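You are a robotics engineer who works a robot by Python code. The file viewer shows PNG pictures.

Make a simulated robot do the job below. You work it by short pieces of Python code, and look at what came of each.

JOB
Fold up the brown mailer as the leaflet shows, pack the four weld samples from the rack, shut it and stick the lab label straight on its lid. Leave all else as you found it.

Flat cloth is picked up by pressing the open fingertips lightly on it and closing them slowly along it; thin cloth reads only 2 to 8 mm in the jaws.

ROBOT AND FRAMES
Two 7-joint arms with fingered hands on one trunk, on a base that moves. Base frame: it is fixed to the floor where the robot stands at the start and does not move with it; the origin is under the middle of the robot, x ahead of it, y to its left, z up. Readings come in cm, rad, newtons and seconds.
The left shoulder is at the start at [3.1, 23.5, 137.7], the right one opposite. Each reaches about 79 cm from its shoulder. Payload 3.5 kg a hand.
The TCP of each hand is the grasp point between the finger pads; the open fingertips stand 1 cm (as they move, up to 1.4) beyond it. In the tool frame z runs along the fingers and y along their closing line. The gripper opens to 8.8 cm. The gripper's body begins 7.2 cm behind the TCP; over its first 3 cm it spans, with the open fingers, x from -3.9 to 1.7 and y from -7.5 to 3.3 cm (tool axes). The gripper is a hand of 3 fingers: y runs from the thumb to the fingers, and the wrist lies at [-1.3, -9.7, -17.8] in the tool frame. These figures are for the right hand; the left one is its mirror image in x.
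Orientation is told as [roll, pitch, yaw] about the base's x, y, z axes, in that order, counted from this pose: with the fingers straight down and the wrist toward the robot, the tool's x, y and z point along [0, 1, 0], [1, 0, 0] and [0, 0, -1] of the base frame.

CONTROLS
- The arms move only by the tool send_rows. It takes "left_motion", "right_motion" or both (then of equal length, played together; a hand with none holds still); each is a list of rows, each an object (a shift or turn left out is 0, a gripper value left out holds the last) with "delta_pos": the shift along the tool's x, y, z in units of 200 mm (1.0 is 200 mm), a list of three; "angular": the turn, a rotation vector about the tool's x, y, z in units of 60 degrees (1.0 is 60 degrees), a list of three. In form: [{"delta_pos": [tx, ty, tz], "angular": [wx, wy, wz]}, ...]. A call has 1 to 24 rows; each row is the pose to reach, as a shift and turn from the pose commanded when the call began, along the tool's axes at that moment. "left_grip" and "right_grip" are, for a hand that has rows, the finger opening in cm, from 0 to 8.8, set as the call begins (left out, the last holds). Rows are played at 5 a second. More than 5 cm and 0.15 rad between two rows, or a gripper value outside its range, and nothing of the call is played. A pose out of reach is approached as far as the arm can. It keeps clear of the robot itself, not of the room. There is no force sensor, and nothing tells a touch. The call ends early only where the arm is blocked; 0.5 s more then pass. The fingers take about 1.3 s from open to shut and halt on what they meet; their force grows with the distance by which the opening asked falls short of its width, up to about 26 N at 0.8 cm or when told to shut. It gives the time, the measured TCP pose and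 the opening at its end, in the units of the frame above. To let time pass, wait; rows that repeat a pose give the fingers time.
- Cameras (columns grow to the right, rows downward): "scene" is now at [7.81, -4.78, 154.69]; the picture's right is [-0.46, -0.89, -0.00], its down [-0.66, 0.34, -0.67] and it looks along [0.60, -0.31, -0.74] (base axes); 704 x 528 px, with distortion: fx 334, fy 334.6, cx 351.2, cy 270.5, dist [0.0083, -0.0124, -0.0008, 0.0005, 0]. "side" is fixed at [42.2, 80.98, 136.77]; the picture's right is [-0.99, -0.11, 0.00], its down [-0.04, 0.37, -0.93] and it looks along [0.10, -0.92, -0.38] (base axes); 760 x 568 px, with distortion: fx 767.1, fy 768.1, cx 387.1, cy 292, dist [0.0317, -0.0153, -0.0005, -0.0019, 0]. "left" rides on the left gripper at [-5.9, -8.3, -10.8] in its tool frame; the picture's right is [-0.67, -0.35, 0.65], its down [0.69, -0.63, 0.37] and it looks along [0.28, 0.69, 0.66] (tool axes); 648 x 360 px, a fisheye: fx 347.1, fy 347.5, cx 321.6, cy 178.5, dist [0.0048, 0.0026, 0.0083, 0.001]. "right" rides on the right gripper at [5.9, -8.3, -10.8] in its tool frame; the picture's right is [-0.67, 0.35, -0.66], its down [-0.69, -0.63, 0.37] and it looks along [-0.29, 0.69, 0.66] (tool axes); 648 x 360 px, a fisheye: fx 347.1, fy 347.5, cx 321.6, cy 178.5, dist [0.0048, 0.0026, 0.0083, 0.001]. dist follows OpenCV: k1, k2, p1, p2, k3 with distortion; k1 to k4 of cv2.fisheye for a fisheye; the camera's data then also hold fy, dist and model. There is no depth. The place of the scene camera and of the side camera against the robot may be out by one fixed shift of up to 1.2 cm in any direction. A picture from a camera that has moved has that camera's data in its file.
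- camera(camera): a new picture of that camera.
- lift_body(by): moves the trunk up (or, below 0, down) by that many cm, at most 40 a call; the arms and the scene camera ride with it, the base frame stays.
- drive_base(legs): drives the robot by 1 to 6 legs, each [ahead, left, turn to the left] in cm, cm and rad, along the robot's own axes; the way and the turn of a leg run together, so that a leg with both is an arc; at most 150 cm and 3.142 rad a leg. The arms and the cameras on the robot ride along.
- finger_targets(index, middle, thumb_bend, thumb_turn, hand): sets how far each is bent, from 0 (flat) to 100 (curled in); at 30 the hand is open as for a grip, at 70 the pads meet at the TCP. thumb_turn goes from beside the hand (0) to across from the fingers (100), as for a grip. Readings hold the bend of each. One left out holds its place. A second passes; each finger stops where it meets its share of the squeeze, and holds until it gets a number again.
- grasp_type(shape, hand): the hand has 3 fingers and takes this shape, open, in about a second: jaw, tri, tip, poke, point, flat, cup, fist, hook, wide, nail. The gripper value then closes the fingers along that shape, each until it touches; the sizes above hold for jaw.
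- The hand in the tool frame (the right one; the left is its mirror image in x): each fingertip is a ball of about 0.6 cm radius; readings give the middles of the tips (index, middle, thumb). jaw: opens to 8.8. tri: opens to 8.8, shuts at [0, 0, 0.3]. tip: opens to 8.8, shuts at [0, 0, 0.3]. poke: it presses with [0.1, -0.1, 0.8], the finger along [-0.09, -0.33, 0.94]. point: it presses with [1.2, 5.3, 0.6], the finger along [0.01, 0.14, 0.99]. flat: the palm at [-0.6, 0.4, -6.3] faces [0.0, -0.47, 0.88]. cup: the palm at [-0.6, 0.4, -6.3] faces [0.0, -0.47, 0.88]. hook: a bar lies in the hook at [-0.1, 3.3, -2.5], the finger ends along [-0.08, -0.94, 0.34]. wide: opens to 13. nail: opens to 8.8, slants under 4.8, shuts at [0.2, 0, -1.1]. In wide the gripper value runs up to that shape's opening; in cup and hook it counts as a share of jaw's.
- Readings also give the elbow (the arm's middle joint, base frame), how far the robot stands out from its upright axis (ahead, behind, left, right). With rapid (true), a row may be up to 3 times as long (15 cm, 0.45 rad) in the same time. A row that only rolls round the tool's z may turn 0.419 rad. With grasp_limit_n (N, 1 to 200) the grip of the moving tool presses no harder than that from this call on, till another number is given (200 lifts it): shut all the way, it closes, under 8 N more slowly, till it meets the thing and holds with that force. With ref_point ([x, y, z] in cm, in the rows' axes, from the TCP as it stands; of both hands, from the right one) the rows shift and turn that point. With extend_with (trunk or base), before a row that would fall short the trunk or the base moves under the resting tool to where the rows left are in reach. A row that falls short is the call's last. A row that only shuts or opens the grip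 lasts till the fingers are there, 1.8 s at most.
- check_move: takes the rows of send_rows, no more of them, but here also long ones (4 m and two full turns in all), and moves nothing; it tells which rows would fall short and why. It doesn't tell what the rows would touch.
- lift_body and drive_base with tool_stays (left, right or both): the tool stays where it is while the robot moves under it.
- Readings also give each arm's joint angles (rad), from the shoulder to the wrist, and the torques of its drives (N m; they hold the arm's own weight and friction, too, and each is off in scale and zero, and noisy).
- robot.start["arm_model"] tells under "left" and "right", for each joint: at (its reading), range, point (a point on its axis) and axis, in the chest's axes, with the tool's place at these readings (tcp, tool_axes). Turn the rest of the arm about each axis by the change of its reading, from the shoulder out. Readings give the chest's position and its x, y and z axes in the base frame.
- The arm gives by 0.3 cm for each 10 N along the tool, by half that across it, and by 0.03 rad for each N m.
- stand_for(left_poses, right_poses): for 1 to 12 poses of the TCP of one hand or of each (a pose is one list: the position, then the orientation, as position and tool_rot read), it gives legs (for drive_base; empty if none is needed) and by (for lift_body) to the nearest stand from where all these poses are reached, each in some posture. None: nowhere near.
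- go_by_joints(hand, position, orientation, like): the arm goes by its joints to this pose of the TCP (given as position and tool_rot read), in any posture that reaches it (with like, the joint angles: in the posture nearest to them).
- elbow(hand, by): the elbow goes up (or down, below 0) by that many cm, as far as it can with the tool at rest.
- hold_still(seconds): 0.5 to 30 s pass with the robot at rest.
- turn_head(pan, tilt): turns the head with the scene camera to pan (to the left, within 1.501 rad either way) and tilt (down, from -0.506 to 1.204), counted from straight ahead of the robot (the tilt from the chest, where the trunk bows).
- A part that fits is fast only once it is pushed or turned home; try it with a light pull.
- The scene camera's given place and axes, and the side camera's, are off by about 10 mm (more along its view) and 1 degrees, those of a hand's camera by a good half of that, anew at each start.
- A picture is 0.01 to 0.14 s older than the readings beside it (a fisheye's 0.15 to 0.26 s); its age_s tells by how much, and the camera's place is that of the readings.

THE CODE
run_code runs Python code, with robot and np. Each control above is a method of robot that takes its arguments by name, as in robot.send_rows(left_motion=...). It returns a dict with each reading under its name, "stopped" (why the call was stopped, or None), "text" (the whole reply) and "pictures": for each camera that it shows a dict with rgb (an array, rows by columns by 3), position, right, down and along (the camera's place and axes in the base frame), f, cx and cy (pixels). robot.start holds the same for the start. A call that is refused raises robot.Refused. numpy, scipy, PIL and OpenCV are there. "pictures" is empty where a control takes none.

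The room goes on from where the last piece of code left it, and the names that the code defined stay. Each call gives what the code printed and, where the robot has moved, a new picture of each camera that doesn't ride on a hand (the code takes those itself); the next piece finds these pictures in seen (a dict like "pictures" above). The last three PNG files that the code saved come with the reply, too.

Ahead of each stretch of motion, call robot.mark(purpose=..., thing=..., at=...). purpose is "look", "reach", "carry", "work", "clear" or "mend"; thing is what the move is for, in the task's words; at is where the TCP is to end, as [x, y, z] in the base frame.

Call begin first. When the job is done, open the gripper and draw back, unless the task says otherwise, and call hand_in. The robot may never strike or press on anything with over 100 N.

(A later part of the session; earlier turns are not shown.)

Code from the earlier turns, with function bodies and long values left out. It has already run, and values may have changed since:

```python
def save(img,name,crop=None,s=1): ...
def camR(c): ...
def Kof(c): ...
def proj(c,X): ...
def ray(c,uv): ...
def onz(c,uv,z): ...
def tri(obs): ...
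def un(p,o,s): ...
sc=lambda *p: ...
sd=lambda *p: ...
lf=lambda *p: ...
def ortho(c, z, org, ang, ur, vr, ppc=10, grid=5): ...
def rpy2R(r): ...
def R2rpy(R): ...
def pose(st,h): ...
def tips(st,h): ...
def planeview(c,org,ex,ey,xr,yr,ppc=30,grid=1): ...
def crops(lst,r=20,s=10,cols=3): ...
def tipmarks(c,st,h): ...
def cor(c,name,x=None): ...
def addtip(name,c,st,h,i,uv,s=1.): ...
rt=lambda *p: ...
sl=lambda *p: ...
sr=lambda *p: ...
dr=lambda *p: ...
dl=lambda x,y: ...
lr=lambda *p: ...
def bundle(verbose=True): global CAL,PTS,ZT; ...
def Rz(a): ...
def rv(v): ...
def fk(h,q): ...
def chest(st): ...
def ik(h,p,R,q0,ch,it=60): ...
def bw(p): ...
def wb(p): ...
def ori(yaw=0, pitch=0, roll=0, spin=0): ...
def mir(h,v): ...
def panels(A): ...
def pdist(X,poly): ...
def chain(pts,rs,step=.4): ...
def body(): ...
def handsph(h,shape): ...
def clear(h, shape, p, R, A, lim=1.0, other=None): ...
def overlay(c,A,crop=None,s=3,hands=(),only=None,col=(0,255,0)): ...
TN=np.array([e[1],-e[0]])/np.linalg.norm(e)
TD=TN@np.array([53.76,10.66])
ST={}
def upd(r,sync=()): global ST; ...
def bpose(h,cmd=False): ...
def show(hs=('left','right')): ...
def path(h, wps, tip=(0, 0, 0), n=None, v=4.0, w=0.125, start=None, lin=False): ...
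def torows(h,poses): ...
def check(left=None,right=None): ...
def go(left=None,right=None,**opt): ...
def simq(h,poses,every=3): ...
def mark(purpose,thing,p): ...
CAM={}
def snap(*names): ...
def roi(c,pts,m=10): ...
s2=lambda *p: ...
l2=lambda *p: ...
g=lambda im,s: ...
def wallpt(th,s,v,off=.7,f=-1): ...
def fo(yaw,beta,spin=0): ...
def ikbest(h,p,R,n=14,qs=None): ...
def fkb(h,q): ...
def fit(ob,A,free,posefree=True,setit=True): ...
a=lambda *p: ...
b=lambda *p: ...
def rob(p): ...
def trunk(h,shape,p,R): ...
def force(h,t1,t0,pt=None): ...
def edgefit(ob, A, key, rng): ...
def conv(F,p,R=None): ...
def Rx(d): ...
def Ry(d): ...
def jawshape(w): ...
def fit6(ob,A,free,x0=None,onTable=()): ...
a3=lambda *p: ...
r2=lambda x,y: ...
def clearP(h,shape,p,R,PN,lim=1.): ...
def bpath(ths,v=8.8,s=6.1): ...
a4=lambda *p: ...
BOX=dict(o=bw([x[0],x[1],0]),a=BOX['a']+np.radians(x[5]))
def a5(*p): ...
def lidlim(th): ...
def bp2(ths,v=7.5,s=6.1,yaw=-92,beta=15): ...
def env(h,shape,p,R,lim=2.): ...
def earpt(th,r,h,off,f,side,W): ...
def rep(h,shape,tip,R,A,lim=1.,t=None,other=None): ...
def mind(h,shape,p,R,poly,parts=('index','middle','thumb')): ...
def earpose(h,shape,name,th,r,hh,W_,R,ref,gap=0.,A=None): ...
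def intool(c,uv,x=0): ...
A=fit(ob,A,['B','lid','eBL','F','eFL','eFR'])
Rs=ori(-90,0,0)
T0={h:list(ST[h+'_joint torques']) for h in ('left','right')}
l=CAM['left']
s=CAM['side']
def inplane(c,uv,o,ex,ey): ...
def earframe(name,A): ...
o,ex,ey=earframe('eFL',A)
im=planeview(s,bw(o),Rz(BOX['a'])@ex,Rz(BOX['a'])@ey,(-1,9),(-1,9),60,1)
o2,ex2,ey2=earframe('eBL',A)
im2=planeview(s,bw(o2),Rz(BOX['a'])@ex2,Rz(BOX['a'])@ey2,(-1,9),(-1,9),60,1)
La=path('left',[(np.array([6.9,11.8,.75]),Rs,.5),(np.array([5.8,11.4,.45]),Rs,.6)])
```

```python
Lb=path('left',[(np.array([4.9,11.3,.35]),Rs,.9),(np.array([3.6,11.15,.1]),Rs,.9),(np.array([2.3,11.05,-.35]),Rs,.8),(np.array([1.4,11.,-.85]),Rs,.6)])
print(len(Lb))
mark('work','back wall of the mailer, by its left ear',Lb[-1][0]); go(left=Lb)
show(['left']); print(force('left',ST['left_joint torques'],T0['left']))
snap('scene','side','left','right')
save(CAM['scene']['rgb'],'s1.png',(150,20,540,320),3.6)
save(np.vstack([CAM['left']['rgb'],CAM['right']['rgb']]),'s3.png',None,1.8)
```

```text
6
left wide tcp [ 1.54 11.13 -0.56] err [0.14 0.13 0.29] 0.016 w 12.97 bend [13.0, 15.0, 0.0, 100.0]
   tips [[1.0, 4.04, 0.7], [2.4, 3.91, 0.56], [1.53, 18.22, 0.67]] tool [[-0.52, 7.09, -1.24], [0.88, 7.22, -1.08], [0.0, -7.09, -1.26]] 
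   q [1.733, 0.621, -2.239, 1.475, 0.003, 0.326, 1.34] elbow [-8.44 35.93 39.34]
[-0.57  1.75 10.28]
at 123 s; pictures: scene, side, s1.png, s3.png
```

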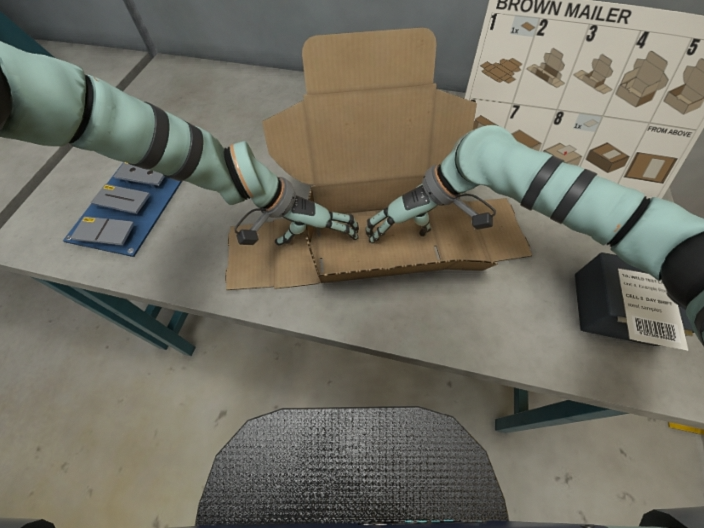

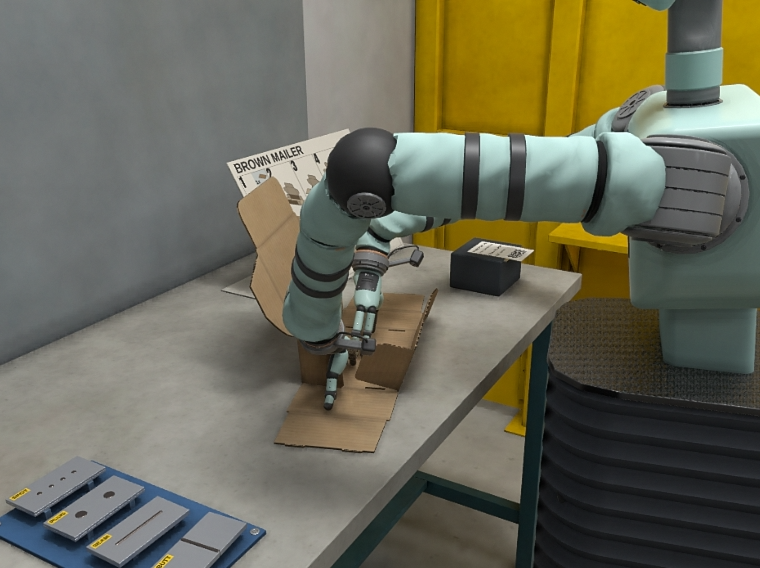

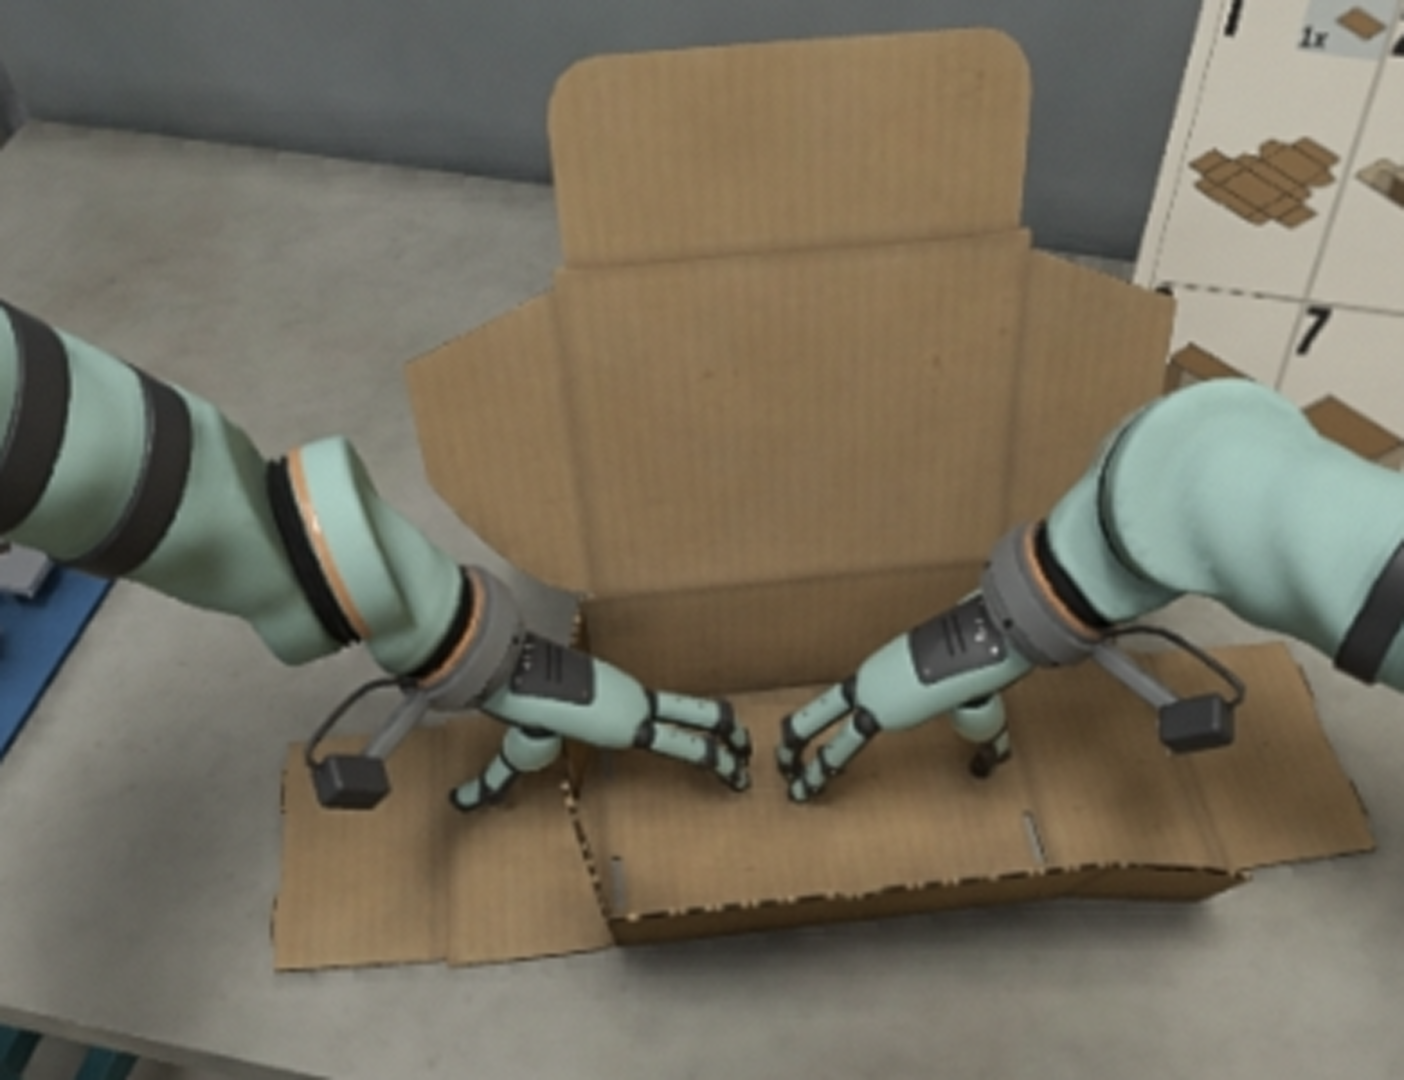

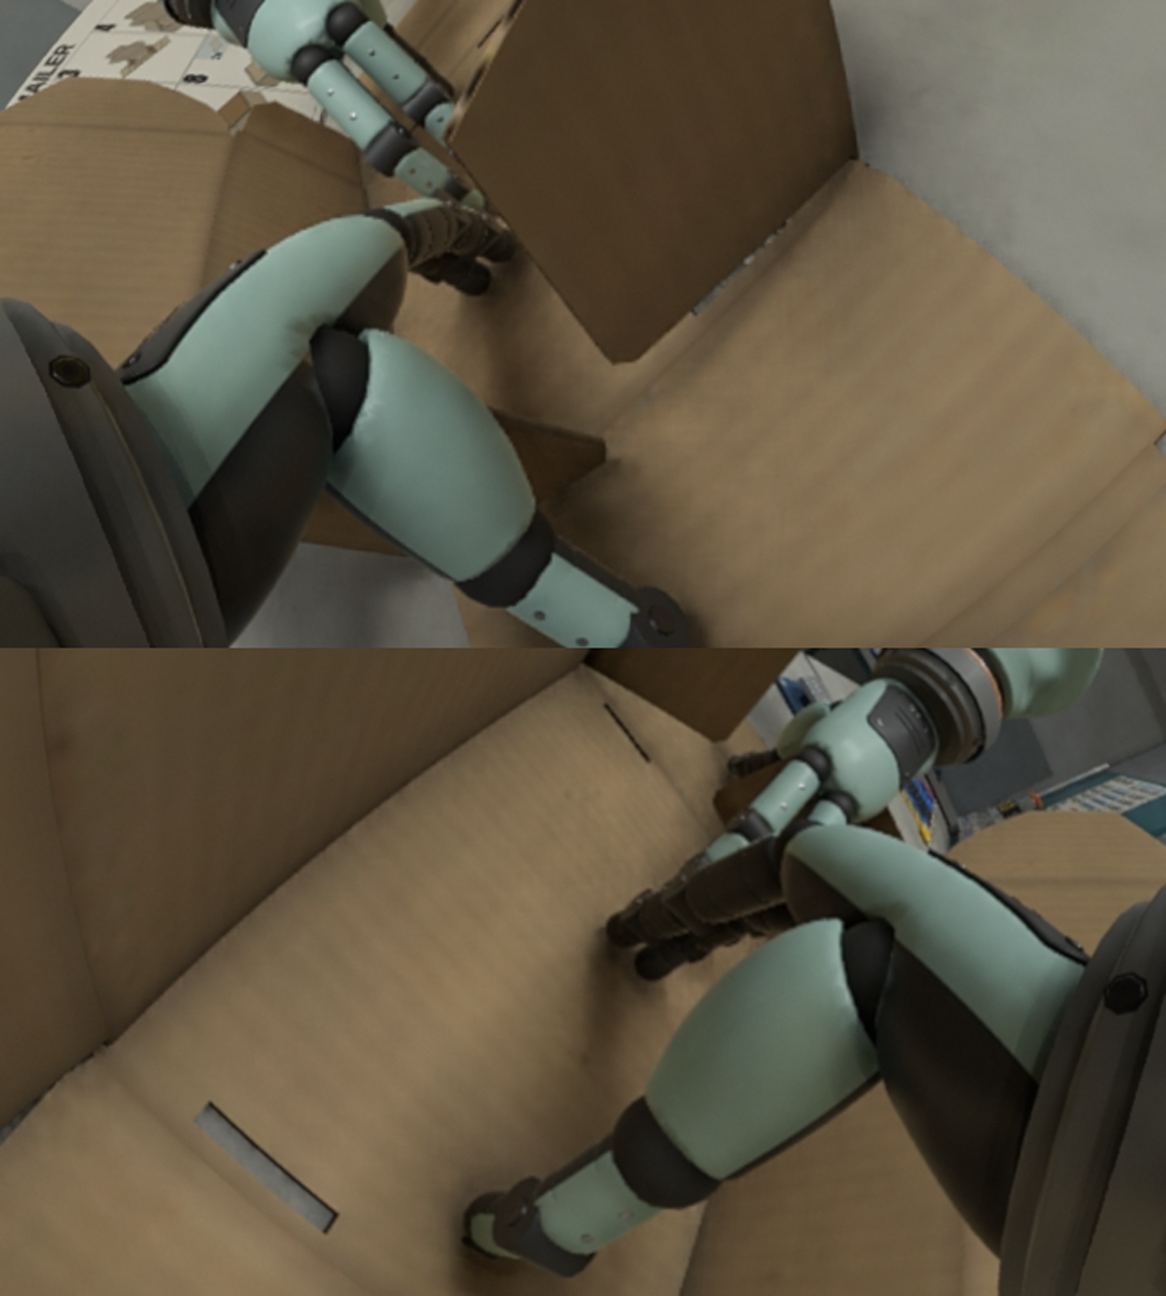

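```python
c=CAM['scene']; l=CAM['left']
ob=[(c,'iL',3,a5(277,968)),(c,'iR',3,a5(1379,848)),(c,'iR',2,a5(1284,644)),(c,'F',2,a5(611,920)),(c,'lid',1,a5(590,596)),(c,'lid',2,a5(556,268)),(c,'lid',3,a5(1029,229)),(l,'base',1,l2(858,160)),(l,'eBL',1,l2(612,448)),(c,'eFR',2,a5(1253,876))]
A=fit(ob,{**A,'B':88},['B','lid','eBL','F','eFR'])
TT=np.array([-TN[1],TN[0]]); print(TN,TT,TD)
x,y,hd=ST['robot x, y, heading']; print(x,y,hd)
ang=np.arctan2(TN[1],TN[0]); tgt=TN*(TD-36)+TT*(-2.)
dth=ang-hd; d=(np.r_[tgt-[x,y],0]@Rz(hd+dth/2))[:2]; print(d,dth)
def ride(F,p0,p1):
    q=Rz(p1[2]-p0[2])@(F['o']-[p0[0],p0[1],0])+[p1[0],p1[1],0]; return {'o':q,'a':F['a']+p1[2]-p0[2]}
p0=(x,y,hd); Bn=ride(BOX,p0,(tgt[0],tgt[1],ang)); print(Bn)
pl,Rl=bpose('left',True); relL=(pl.copy(),Rl.copy()); relR=tuple(z.copy() for z in bpose('right',True))
robot.mark(purpose='carry',thing='mailer blank, to the table edge',at=(Bn['o']+Rz(Bn['a'])@pl).round(1).tolist())
r_=robot.drive_base(legs=[[float(d[0]),float(d[1]),float(dth)]])
print(r_['stopped'],r_['robot x, y, heading'])
upd(r_,('left','right'))
BOX.update(ride(BOX,p0,ST['robot x, y, heading'])); print(BOX)
show()
snap('scene','side','left','right')
save(overlay(CAM['scene'],A,(150,20,540,320),3.6),'s1.png')
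save(np.vstack([CAM['left']['rgb'],CAM['right']['rgb']]),'s3.png',None,1.8)
```

```text
shift [ 0.19 -0.24  0.  ] turn 0.14 {'B': 87.4, 'lid': -24.6, 'eBL': 78.3, 'F': 71.6, 'eFR': -7.9} res [1.7 1.7 1.  0.3 2.1 0.6 0.8 0.2 0.5 0.2]
[ 0.92 -0.39] [0.39 0.92] 45.35999968851724
10.91 -19.92 -0.149
[-6.87 13.06] -0.2511638573852093
{'o': array([ 50.33, -29.6 ,  80.32]), 'a': np.float64(-0.29905920097380345)}
None [7.91, -5.54, -0.405]
{'o': array([ 50.28, -29.85,  80.32]), 'a': np.float64(-0.30389534358859416)}
left wide tcp [ 1.55 11.53 -0.69] err [0. 0. 0.] 0.000 w 13.0 bend [13.0, 15.0, 0.0, 100.0]
   tips [[1.05, 4.45, 0.62], [2.51, 4.52, 0.53], [1.53, 18.63, 0.5]] tool [[-0.52, 7.09, -1.24], [0.94, 7.02, -1.15], [0.0, -7.09, -1.26]] 
   q [1.726, 0.627, -2.232, 1.471, 0.003, 0.335, 1.337] elbow [-8.54 36.63 39.08]
right jaw tcp [ 0.39 -3.56  0.69] err [0. 0. 0.] 0.000 w 7.77 bend [30.0, 31.0, 38.0, 97.0]
   tips [[-0.16, 1.38, 0.54], [1.32, 1.31, 0.56], [0.26, -8.23, 0.52]] tool [[0.57, 4.94, 0.21], [-0.9, 4.87, 0.3], [0.14, -4.67, 0.06]] 
   q [0.953, 0.735, -0.96, 1.47, 1.941, -1.204, -0.716] elbow [-23.02 -30.78  22.23]
at 129 s; pictures: scene, side, s1.png, s3.png
```

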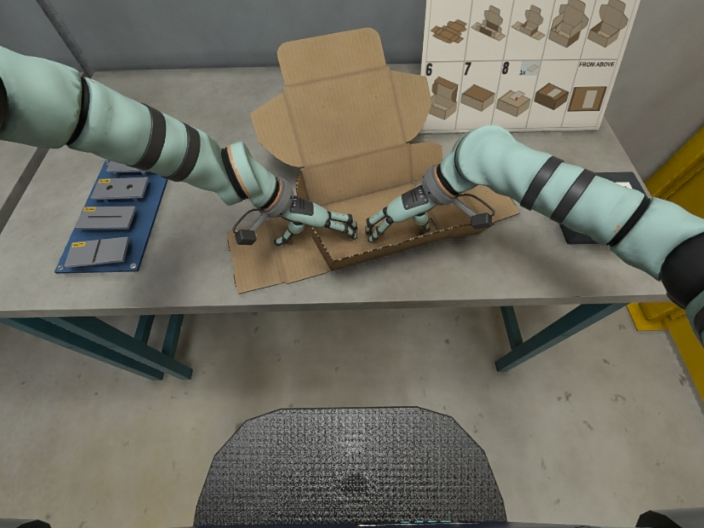

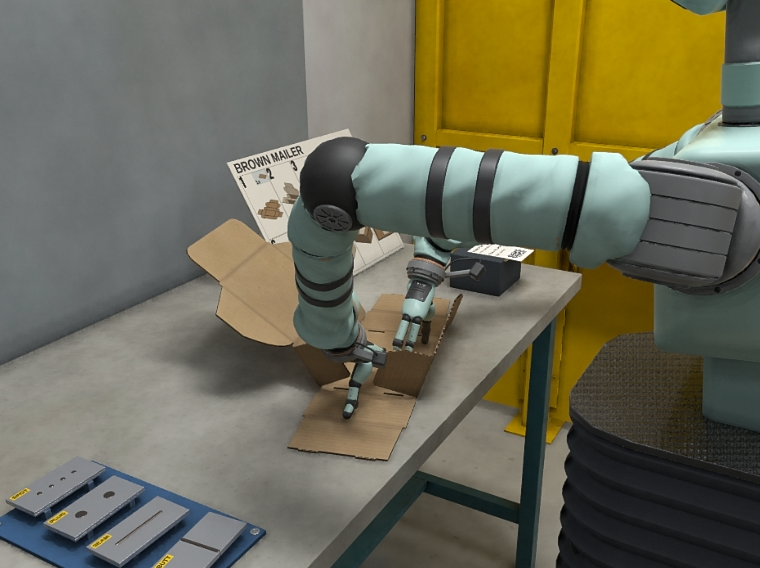

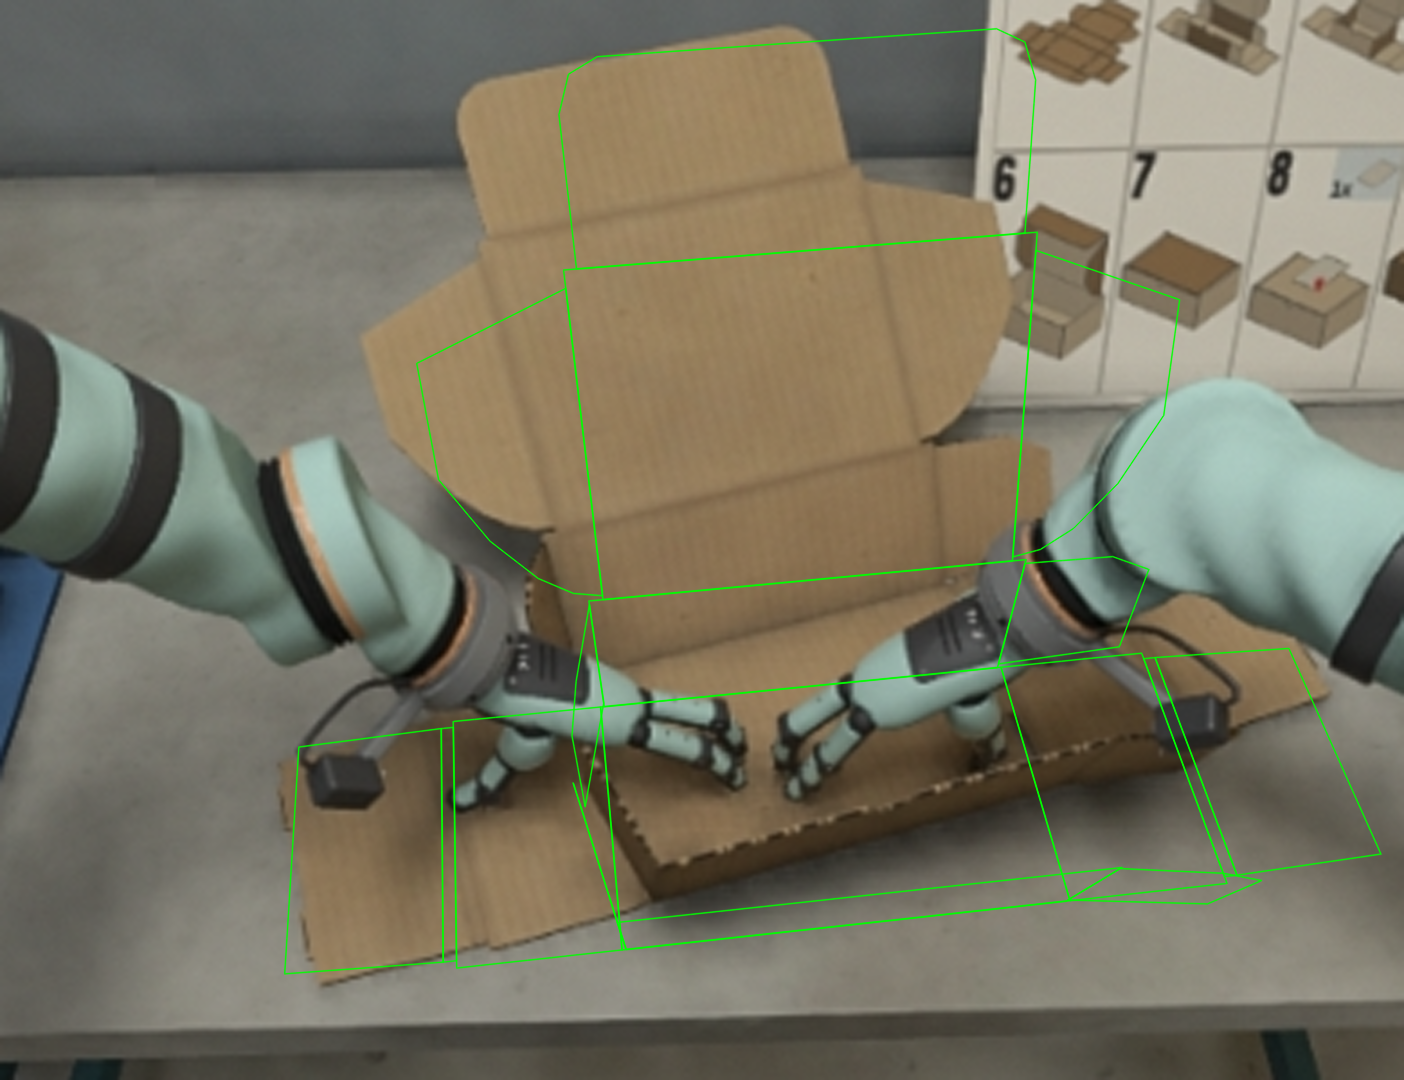

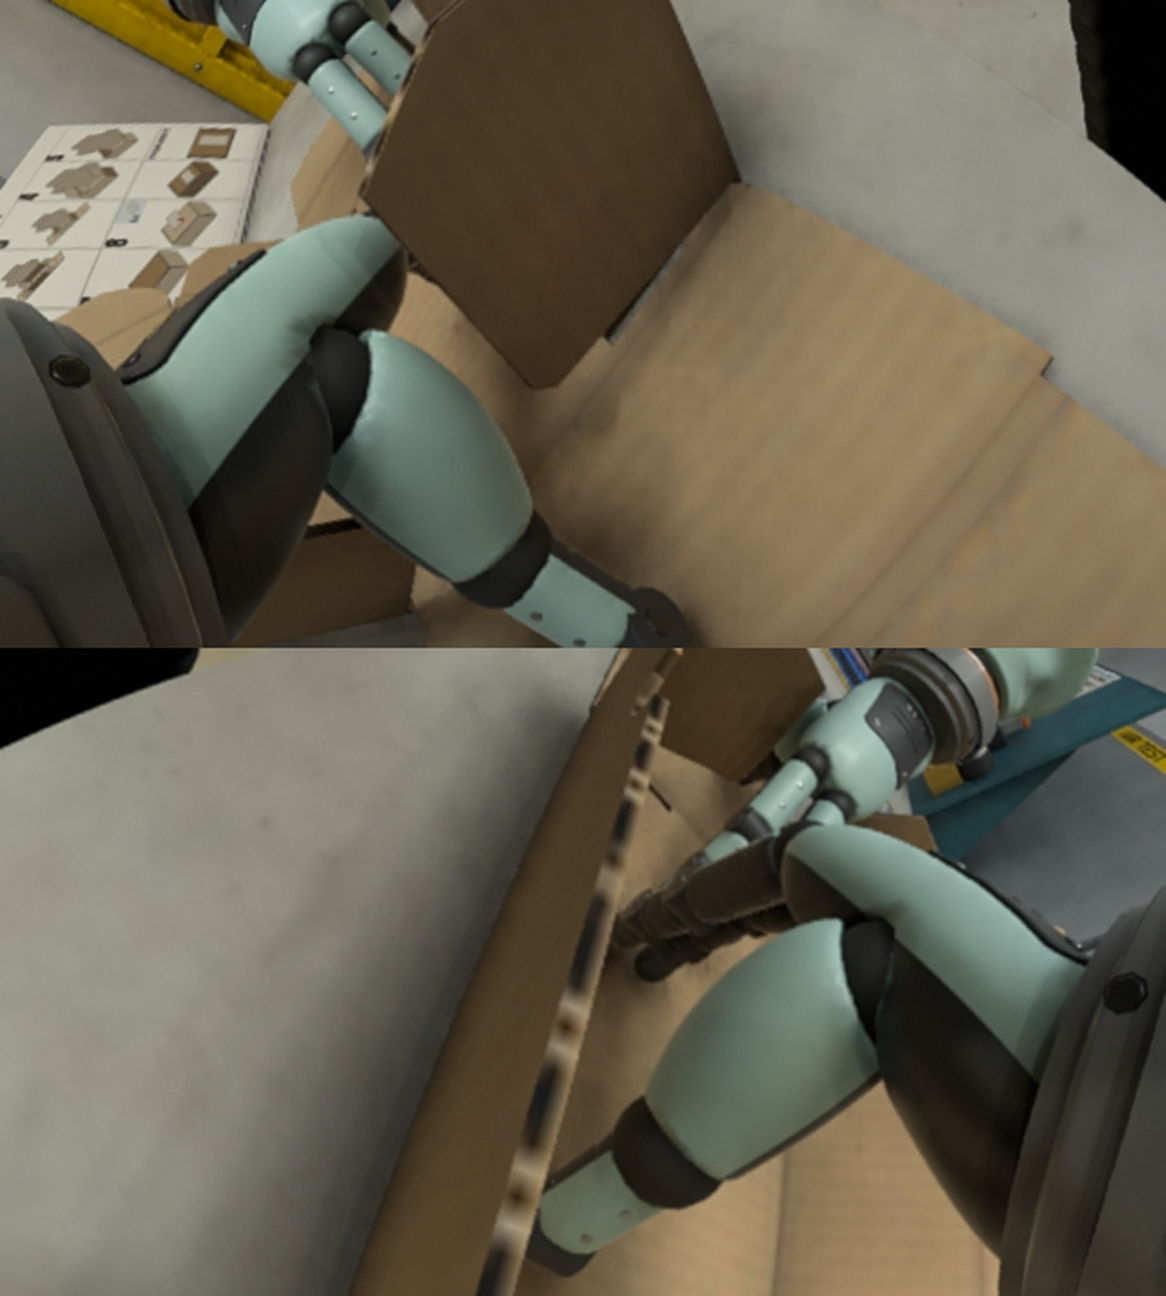

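```python
c=CAM['scene']; l=CAM['left']; s=CAM['side']; r=CAM['right']
ob=[(c,'iL',3,a5(322,983)),(c,'iL',2,a5(282,764)),(c,'iR',3,a5(1330,693)),(c,'F',2,a5(657,869)),(c,'base',1,a5(655,900)),(c,'lid',1,a5(552,531)),(c,'lid',2,a5(481,242)),(c,'lid',3,a5(860,166)),(c,'eBR',2,a5(1048,452)),
(l,'base',1,l2(740,183)),(l,'eFL',1,l2(545,392)),(l,'base',2,l2(416,611)),(s,'iL',2,np.array([288,448.])),(s,'iL',3,np.array([387,460.])),(r,'F',2,r2(680,652))][:-1]
A=fit(ob,{**A,'B':60},['B','lid','eFL','F','eBR'])
print(BOX,'depth',TN@BOX['o'][:2]-TD,'T',TT@BOX['o'][:2]); show()
save(overlay(c,A,(150,20,540,320),3.6),'s1.png')
for h,sh in (('left','wide'),('right','jaw')): print(clear(h,sh,*bpose(h),A,1.5))
# table edge from this view
for uv in [(0,313),(200,308),(450,301),(650,295)]:
    X=np.ravel(onz(c,np.array(uv,float),80.12)); print(uv,TN@X[:2]-TD,TT@X[:2])
save(c['rgb'],'s2.png',(0,260,704,340),2)
```

```text
shift [ 4.33 -0.14  0.  ] turn 11.18 {'B': 45.6, 'lid': -3.8, 'eFL': 75.3, 'F': 70.6, 'eBR': 6.2} res [1.  0.9 1.9 2.5 1.3 1.3 0.3 0.2 0.5 1.7 1.  1.8 1.3 0.7]
{'o': array([ 54.37, -31.29,  80.32]), 'a': np.float64(-0.10875840241894033)} depth 16.905463725001432 T -7.633160412264348
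left wide tcp [-0.47 11.99 -0.69] err [0. 0. 0.] 0.000 w 13.0 bend [13.0, 15.0, 0.0, 100.0]
   tips [[-2.34, 5.14, 0.62], [-0.89, 4.93, 0.53], [0.89, 18.96, 0.5]] tool [[-0.52, 7.09, -1.24], [0.94, 7.02, -1.15], [0.0, -7.09, -1.26]] 
   q [1.726, 0.627, -2.232, 1.471, 0.003, 0.335, 1.337] elbow [-5.5  38.58 39.08]
right jaw tcp [-4.53 -2.59  0.69] err [0. 0. 0.] 0.000 w 7.77 bend [30.0, 31.0, 38.0, 97.0]
   tips [[-4.11, 2.37, 0.54], [-2.68, 2.01, 0.56], [-5.57, -7.14, 0.52]] tool [[0.57, 4.94, 0.21], [-0.9, 4.87, 0.3], [0.14, -4.67, 0.06]] 
   q [0.953, 0.735, -0.96, 1.47, 1.941, -1.204, -0.716] elbow [-32.78 -24.75  22.23]
['palm-eFL 0.4', 'index-base 0.1', 'index-table 0.3', 'middle-base -0.3', 'middle-table -0.1', 'thumb-eFL 1.0', 'thumb-oL -0.3', 'thumb-rL -0.0', 'thumb-iL 0.5', 'thumb-table -0.1']
['index-base -0.0', 'index-table 0.2', 'middle-base -0.0', 'middle-table 0.2', 'thumb-base -0.1', 'thumb-F 1.4', 'thumb-table 0.1']
(0, 313) -0.18478139413613093 57.41727690430857
(200, 308) -0.05147269238675278 23.227259372370664
(450, 301) 0.138787716159662 -19.378657950184206
(650, 295) 0.3181576023920698 -53.96408549188643
at 129 s; pictures: s1.png, s2.png
```

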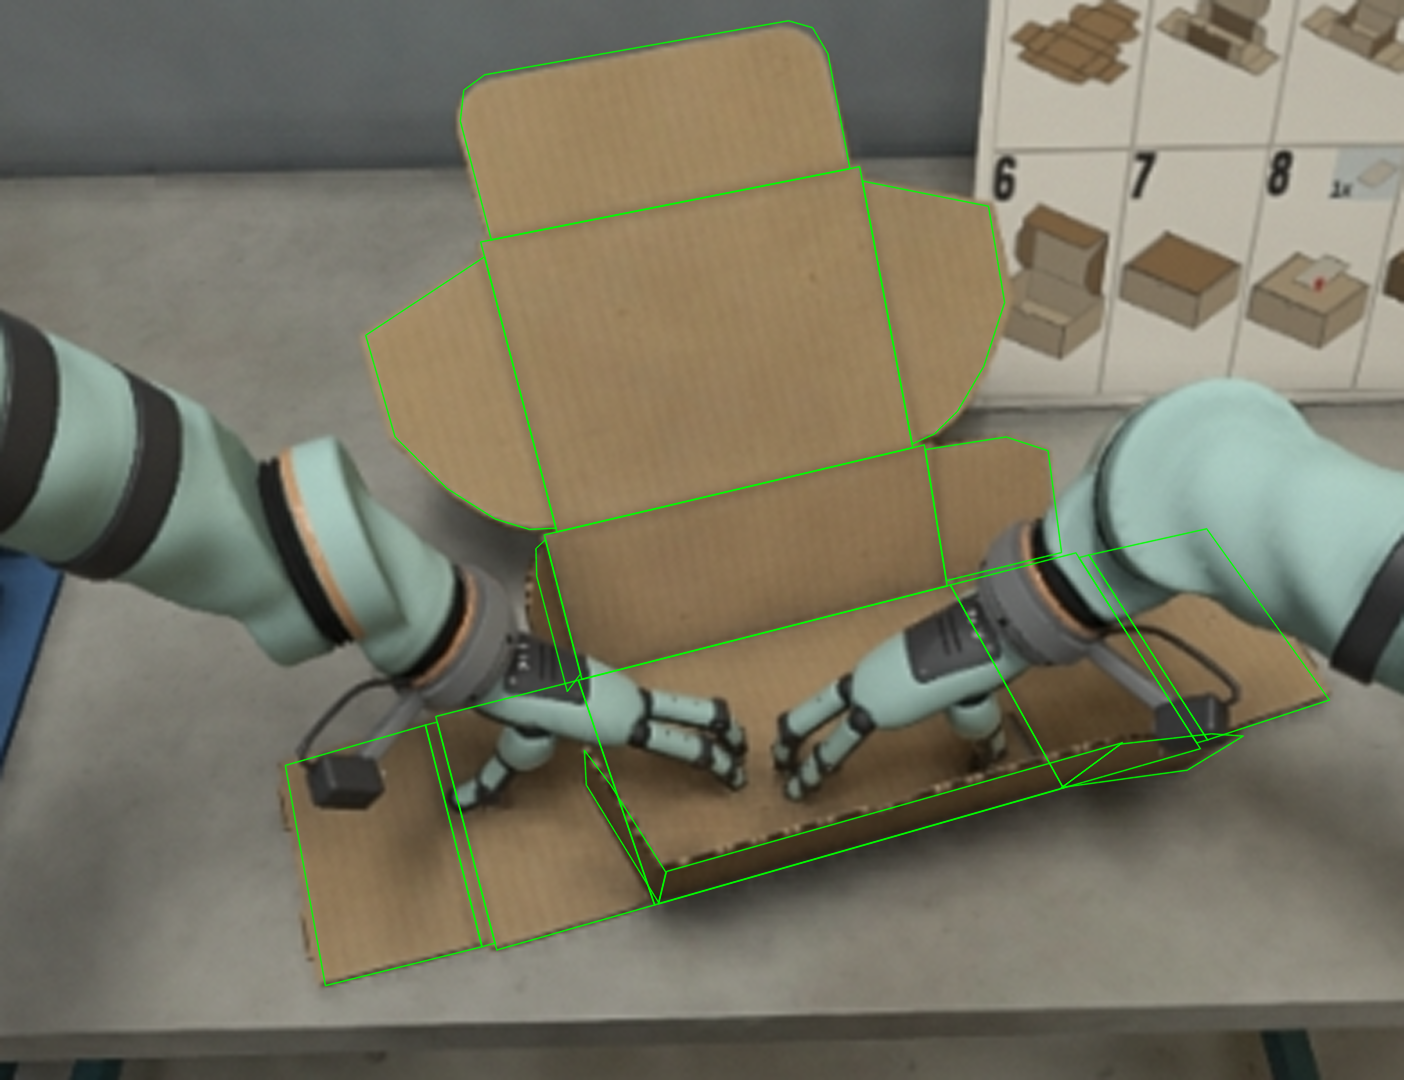

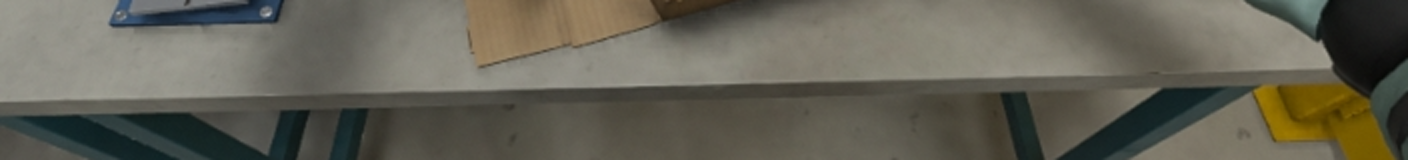

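```python
A.update(eBL=74)
pl,Rl=bpose('left',True); pr,Rr=bpose('right',True)
Rp=ori(86.8,0,0)
Rr1=path('right',[(pr+[0,0,1.6],Rr,1.),(np.array([-6.3,.5,2.3]),Rp,1.2)])
L1=path('left',[(pl+[0.2,0,3.2],Rl,1.5),(np.array([3.,12,3.9]),ori(-94,0,0),1.5)],n=len(Rr1))
print(len(Rr1),len(L1))
print(clear('right','jaw',*Rr1[-1],A,1.5),clear('left','wide',*L1[-1],A,1.5))
mark('mend','mailer blank, by its front wall',Rr1[-1][0])
go(left=L1,right=Rr1); show()
```

```text
5 5
['index-base 1.5', 'index-F 1.0', 'middle-base 1.4', 'thumb-F 0.9'] []
left wide tcp [ 2.94 12.1   3.97] err [-0.06  0.1   0.07] 0.005 w 12.99 bend [13.0, 15.0, 0.0, 100.0]
   tips [[1.95, 5.06, 5.24], [3.3, 4.98, 5.13], [3.41, 19.18, 5.2]] tool [[-0.52, 7.09, -1.24], [0.83, 7.08, -1.13], [0.0, -7.09, -1.26]] 
   q [1.854, 0.66, -2.29, 1.477, 0.058, 0.363, 1.442] elbow [-5.97 38.74 43.09]
right jaw tcp [-6.25  0.52  2.43] err [0.05 0.02 0.13] 0.003 w 8.27 bend [30.0, 30.0, 34.0, 97.0]
   tips [[-6.54, 5.49, 2.23], [-5.07, 5.51, 2.12], [-6.58, -4.45, 2.33]] tool [[0.57, 4.94, 0.21], [-0.9, 5.05, 0.32], [0.05, -4.98, 0.09]] 
   q [1.03, 0.696, -1.011, 1.485, 2.053, -1.344, -0.667] elbow [-30.38 -23.35  23.61]
at 131 s; pictures: scene, side
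```

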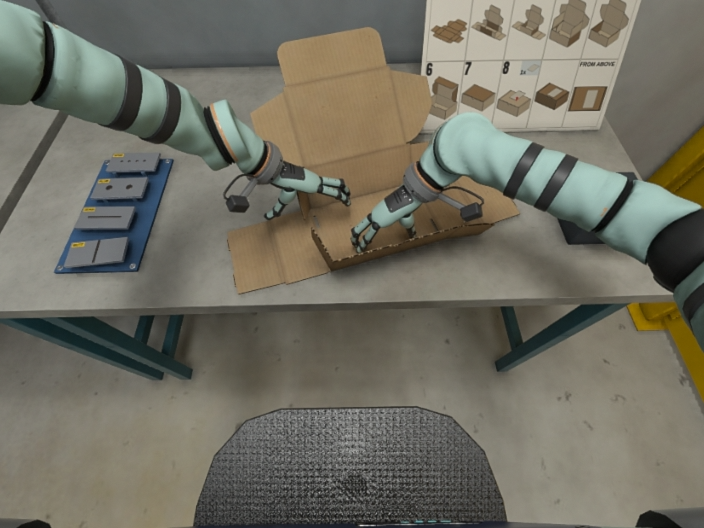

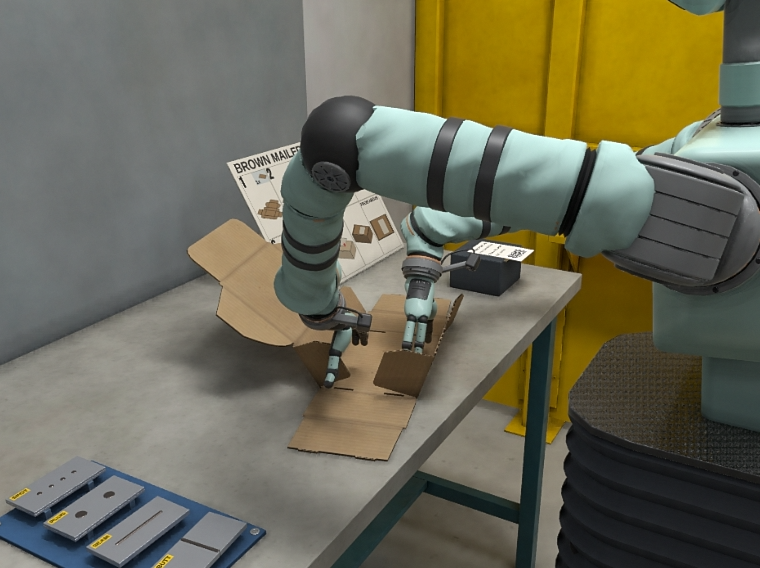

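```python
ot=TN*(TD+3.5)+TT*(-3.)
BT={'o':np.r_[ot,80.32],'a':float(np.arctan2(TN[1],TN[0]))}
def blend(f,fa): return {'o':BOX['o']*(1-f)+BT['o']*f,'a':BOX['a']*(1-fa)+BT['a']*fa}
wr=[(np.array([-7.05,.5,1.6]),Rp,1.)]; wl=[]
for f,fa in ((.25,.33),(.5,.66),(.75,.92),(1,1)):
    F=blend(f,fa); p,R=conv(F,[-7.05,.5,1.6],Rp); wr.append((p,R,1.3 if f<1 else .9))
    p,R=conv(F,[3+4.9*min(1,f*1.3),12,3.6],ori(-90-4*(1-f),0,0)); wl.append((p,R,1.3))
Rr1=path('right',wr); L1=path('left',wl,n=len(Rr1)); print(len(Rr1))
simq('right',Rr1,5); simq('left',L1,5); print(env('right','jaw',*Rr1[-1]),env('left','wide',*L1[-1]))
mark('carry','mailer blank, to the table edge',Rr1[-1][0])
go(left=L1,right=Rr1)
BOX.update(BT); show()
snap('scene','side','left','right')
save(overlay(CAM['scene'],A,(150,60,540,360),3.6),'s1.png')
save(np.vstack([CAM['left']['rgb'],CAM['right']['rgb']]),'s3.png',None,1.8)
```

```text
14
right 0 [ 1.    0.71 -1.01  1.51  2.03 -1.32 -0.68] e0.0 elb [-31. -24.  23.] wr [-6. -9. 19.]
right 5 [ 0.93  0.75 -1.07  1.81  1.72 -1.14 -0.31] e0.0 elb [-33. -25.  22.] wr [-12.  -5.  19.]
right 10 [ 0.88  0.73 -1.12  2.03  1.41 -1.12  0.09] e0.0 elb [-34. -24.  20.] wr [-18.  -0.  19.]
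right 13 [ 0.85  0.71 -1.14  2.1   1.32 -1.16  0.21] e0.0 elb [-34. -24.  19.] wr [-20.   1.  19.]
left 0 [ 1.84  0.65 -2.29  1.46  0.04  0.39  1.42] e0.0 elb [-5. 39. 43.] wr [ 5. 22. 22.]
left 5 [ 1.82  0.71 -2.28  1.46 -0.06  0.52  1.28] e0.0 elb [-5. 40. 42.] wr [ 6. 24. 21.]
left 10 [ 1.82  0.76 -2.29  1.55 -0.08  0.51  1.24] e0.0 elb [-5. 42. 43.] wr [ 5. 26. 21.]
left 13 [ 1.83  0.79 -2.29  1.62 -0.08  0.45  1.24] e0.0 elb [-5. 43. 43.] wr [ 4. 26. 21.]
[] []
left wide tcp [ 7.73 12.08  3.7 ] err [-0.17  0.08  0.1 ] 0.003 w 12.99 bend [13.0, 15.0, 0.0, 100.0]
   tips [[7.21, 4.99, 4.92], [8.56, 5.0, 4.81], [7.73, 19.17, 4.98]] tool [[-0.52, 7.09, -1.24], [0.83, 7.08, -1.13], [0.0, -7.09, -1.26]] 
   q [1.84, 0.801, -2.297, 1.63, -0.079, 0.459, 1.239] elbow [-4.86 34.72 43.52]
right jaw tcp [-6.9   0.62  1.69] err [0.15 0.12 0.09] 0.005 w 8.48 bend [32.0, 30.0, 9.0, 98.0]
   tips [[-7.13, 5.42, 1.39], [-5.74, 5.62, 1.36], [-7.2, -4.35, 1.61]] tool [[0.48, 4.78, 0.29], [-0.9, 5.05, 0.32], [0.05, -4.98, 0.09]] 
   q [0.867, 0.709, -1.145, 2.093, 1.326, -1.162, 0.218] elbow [-12.88 -36.93  19.48]
at 135 s; pictures: scene, side, s1.png, s3.png
```

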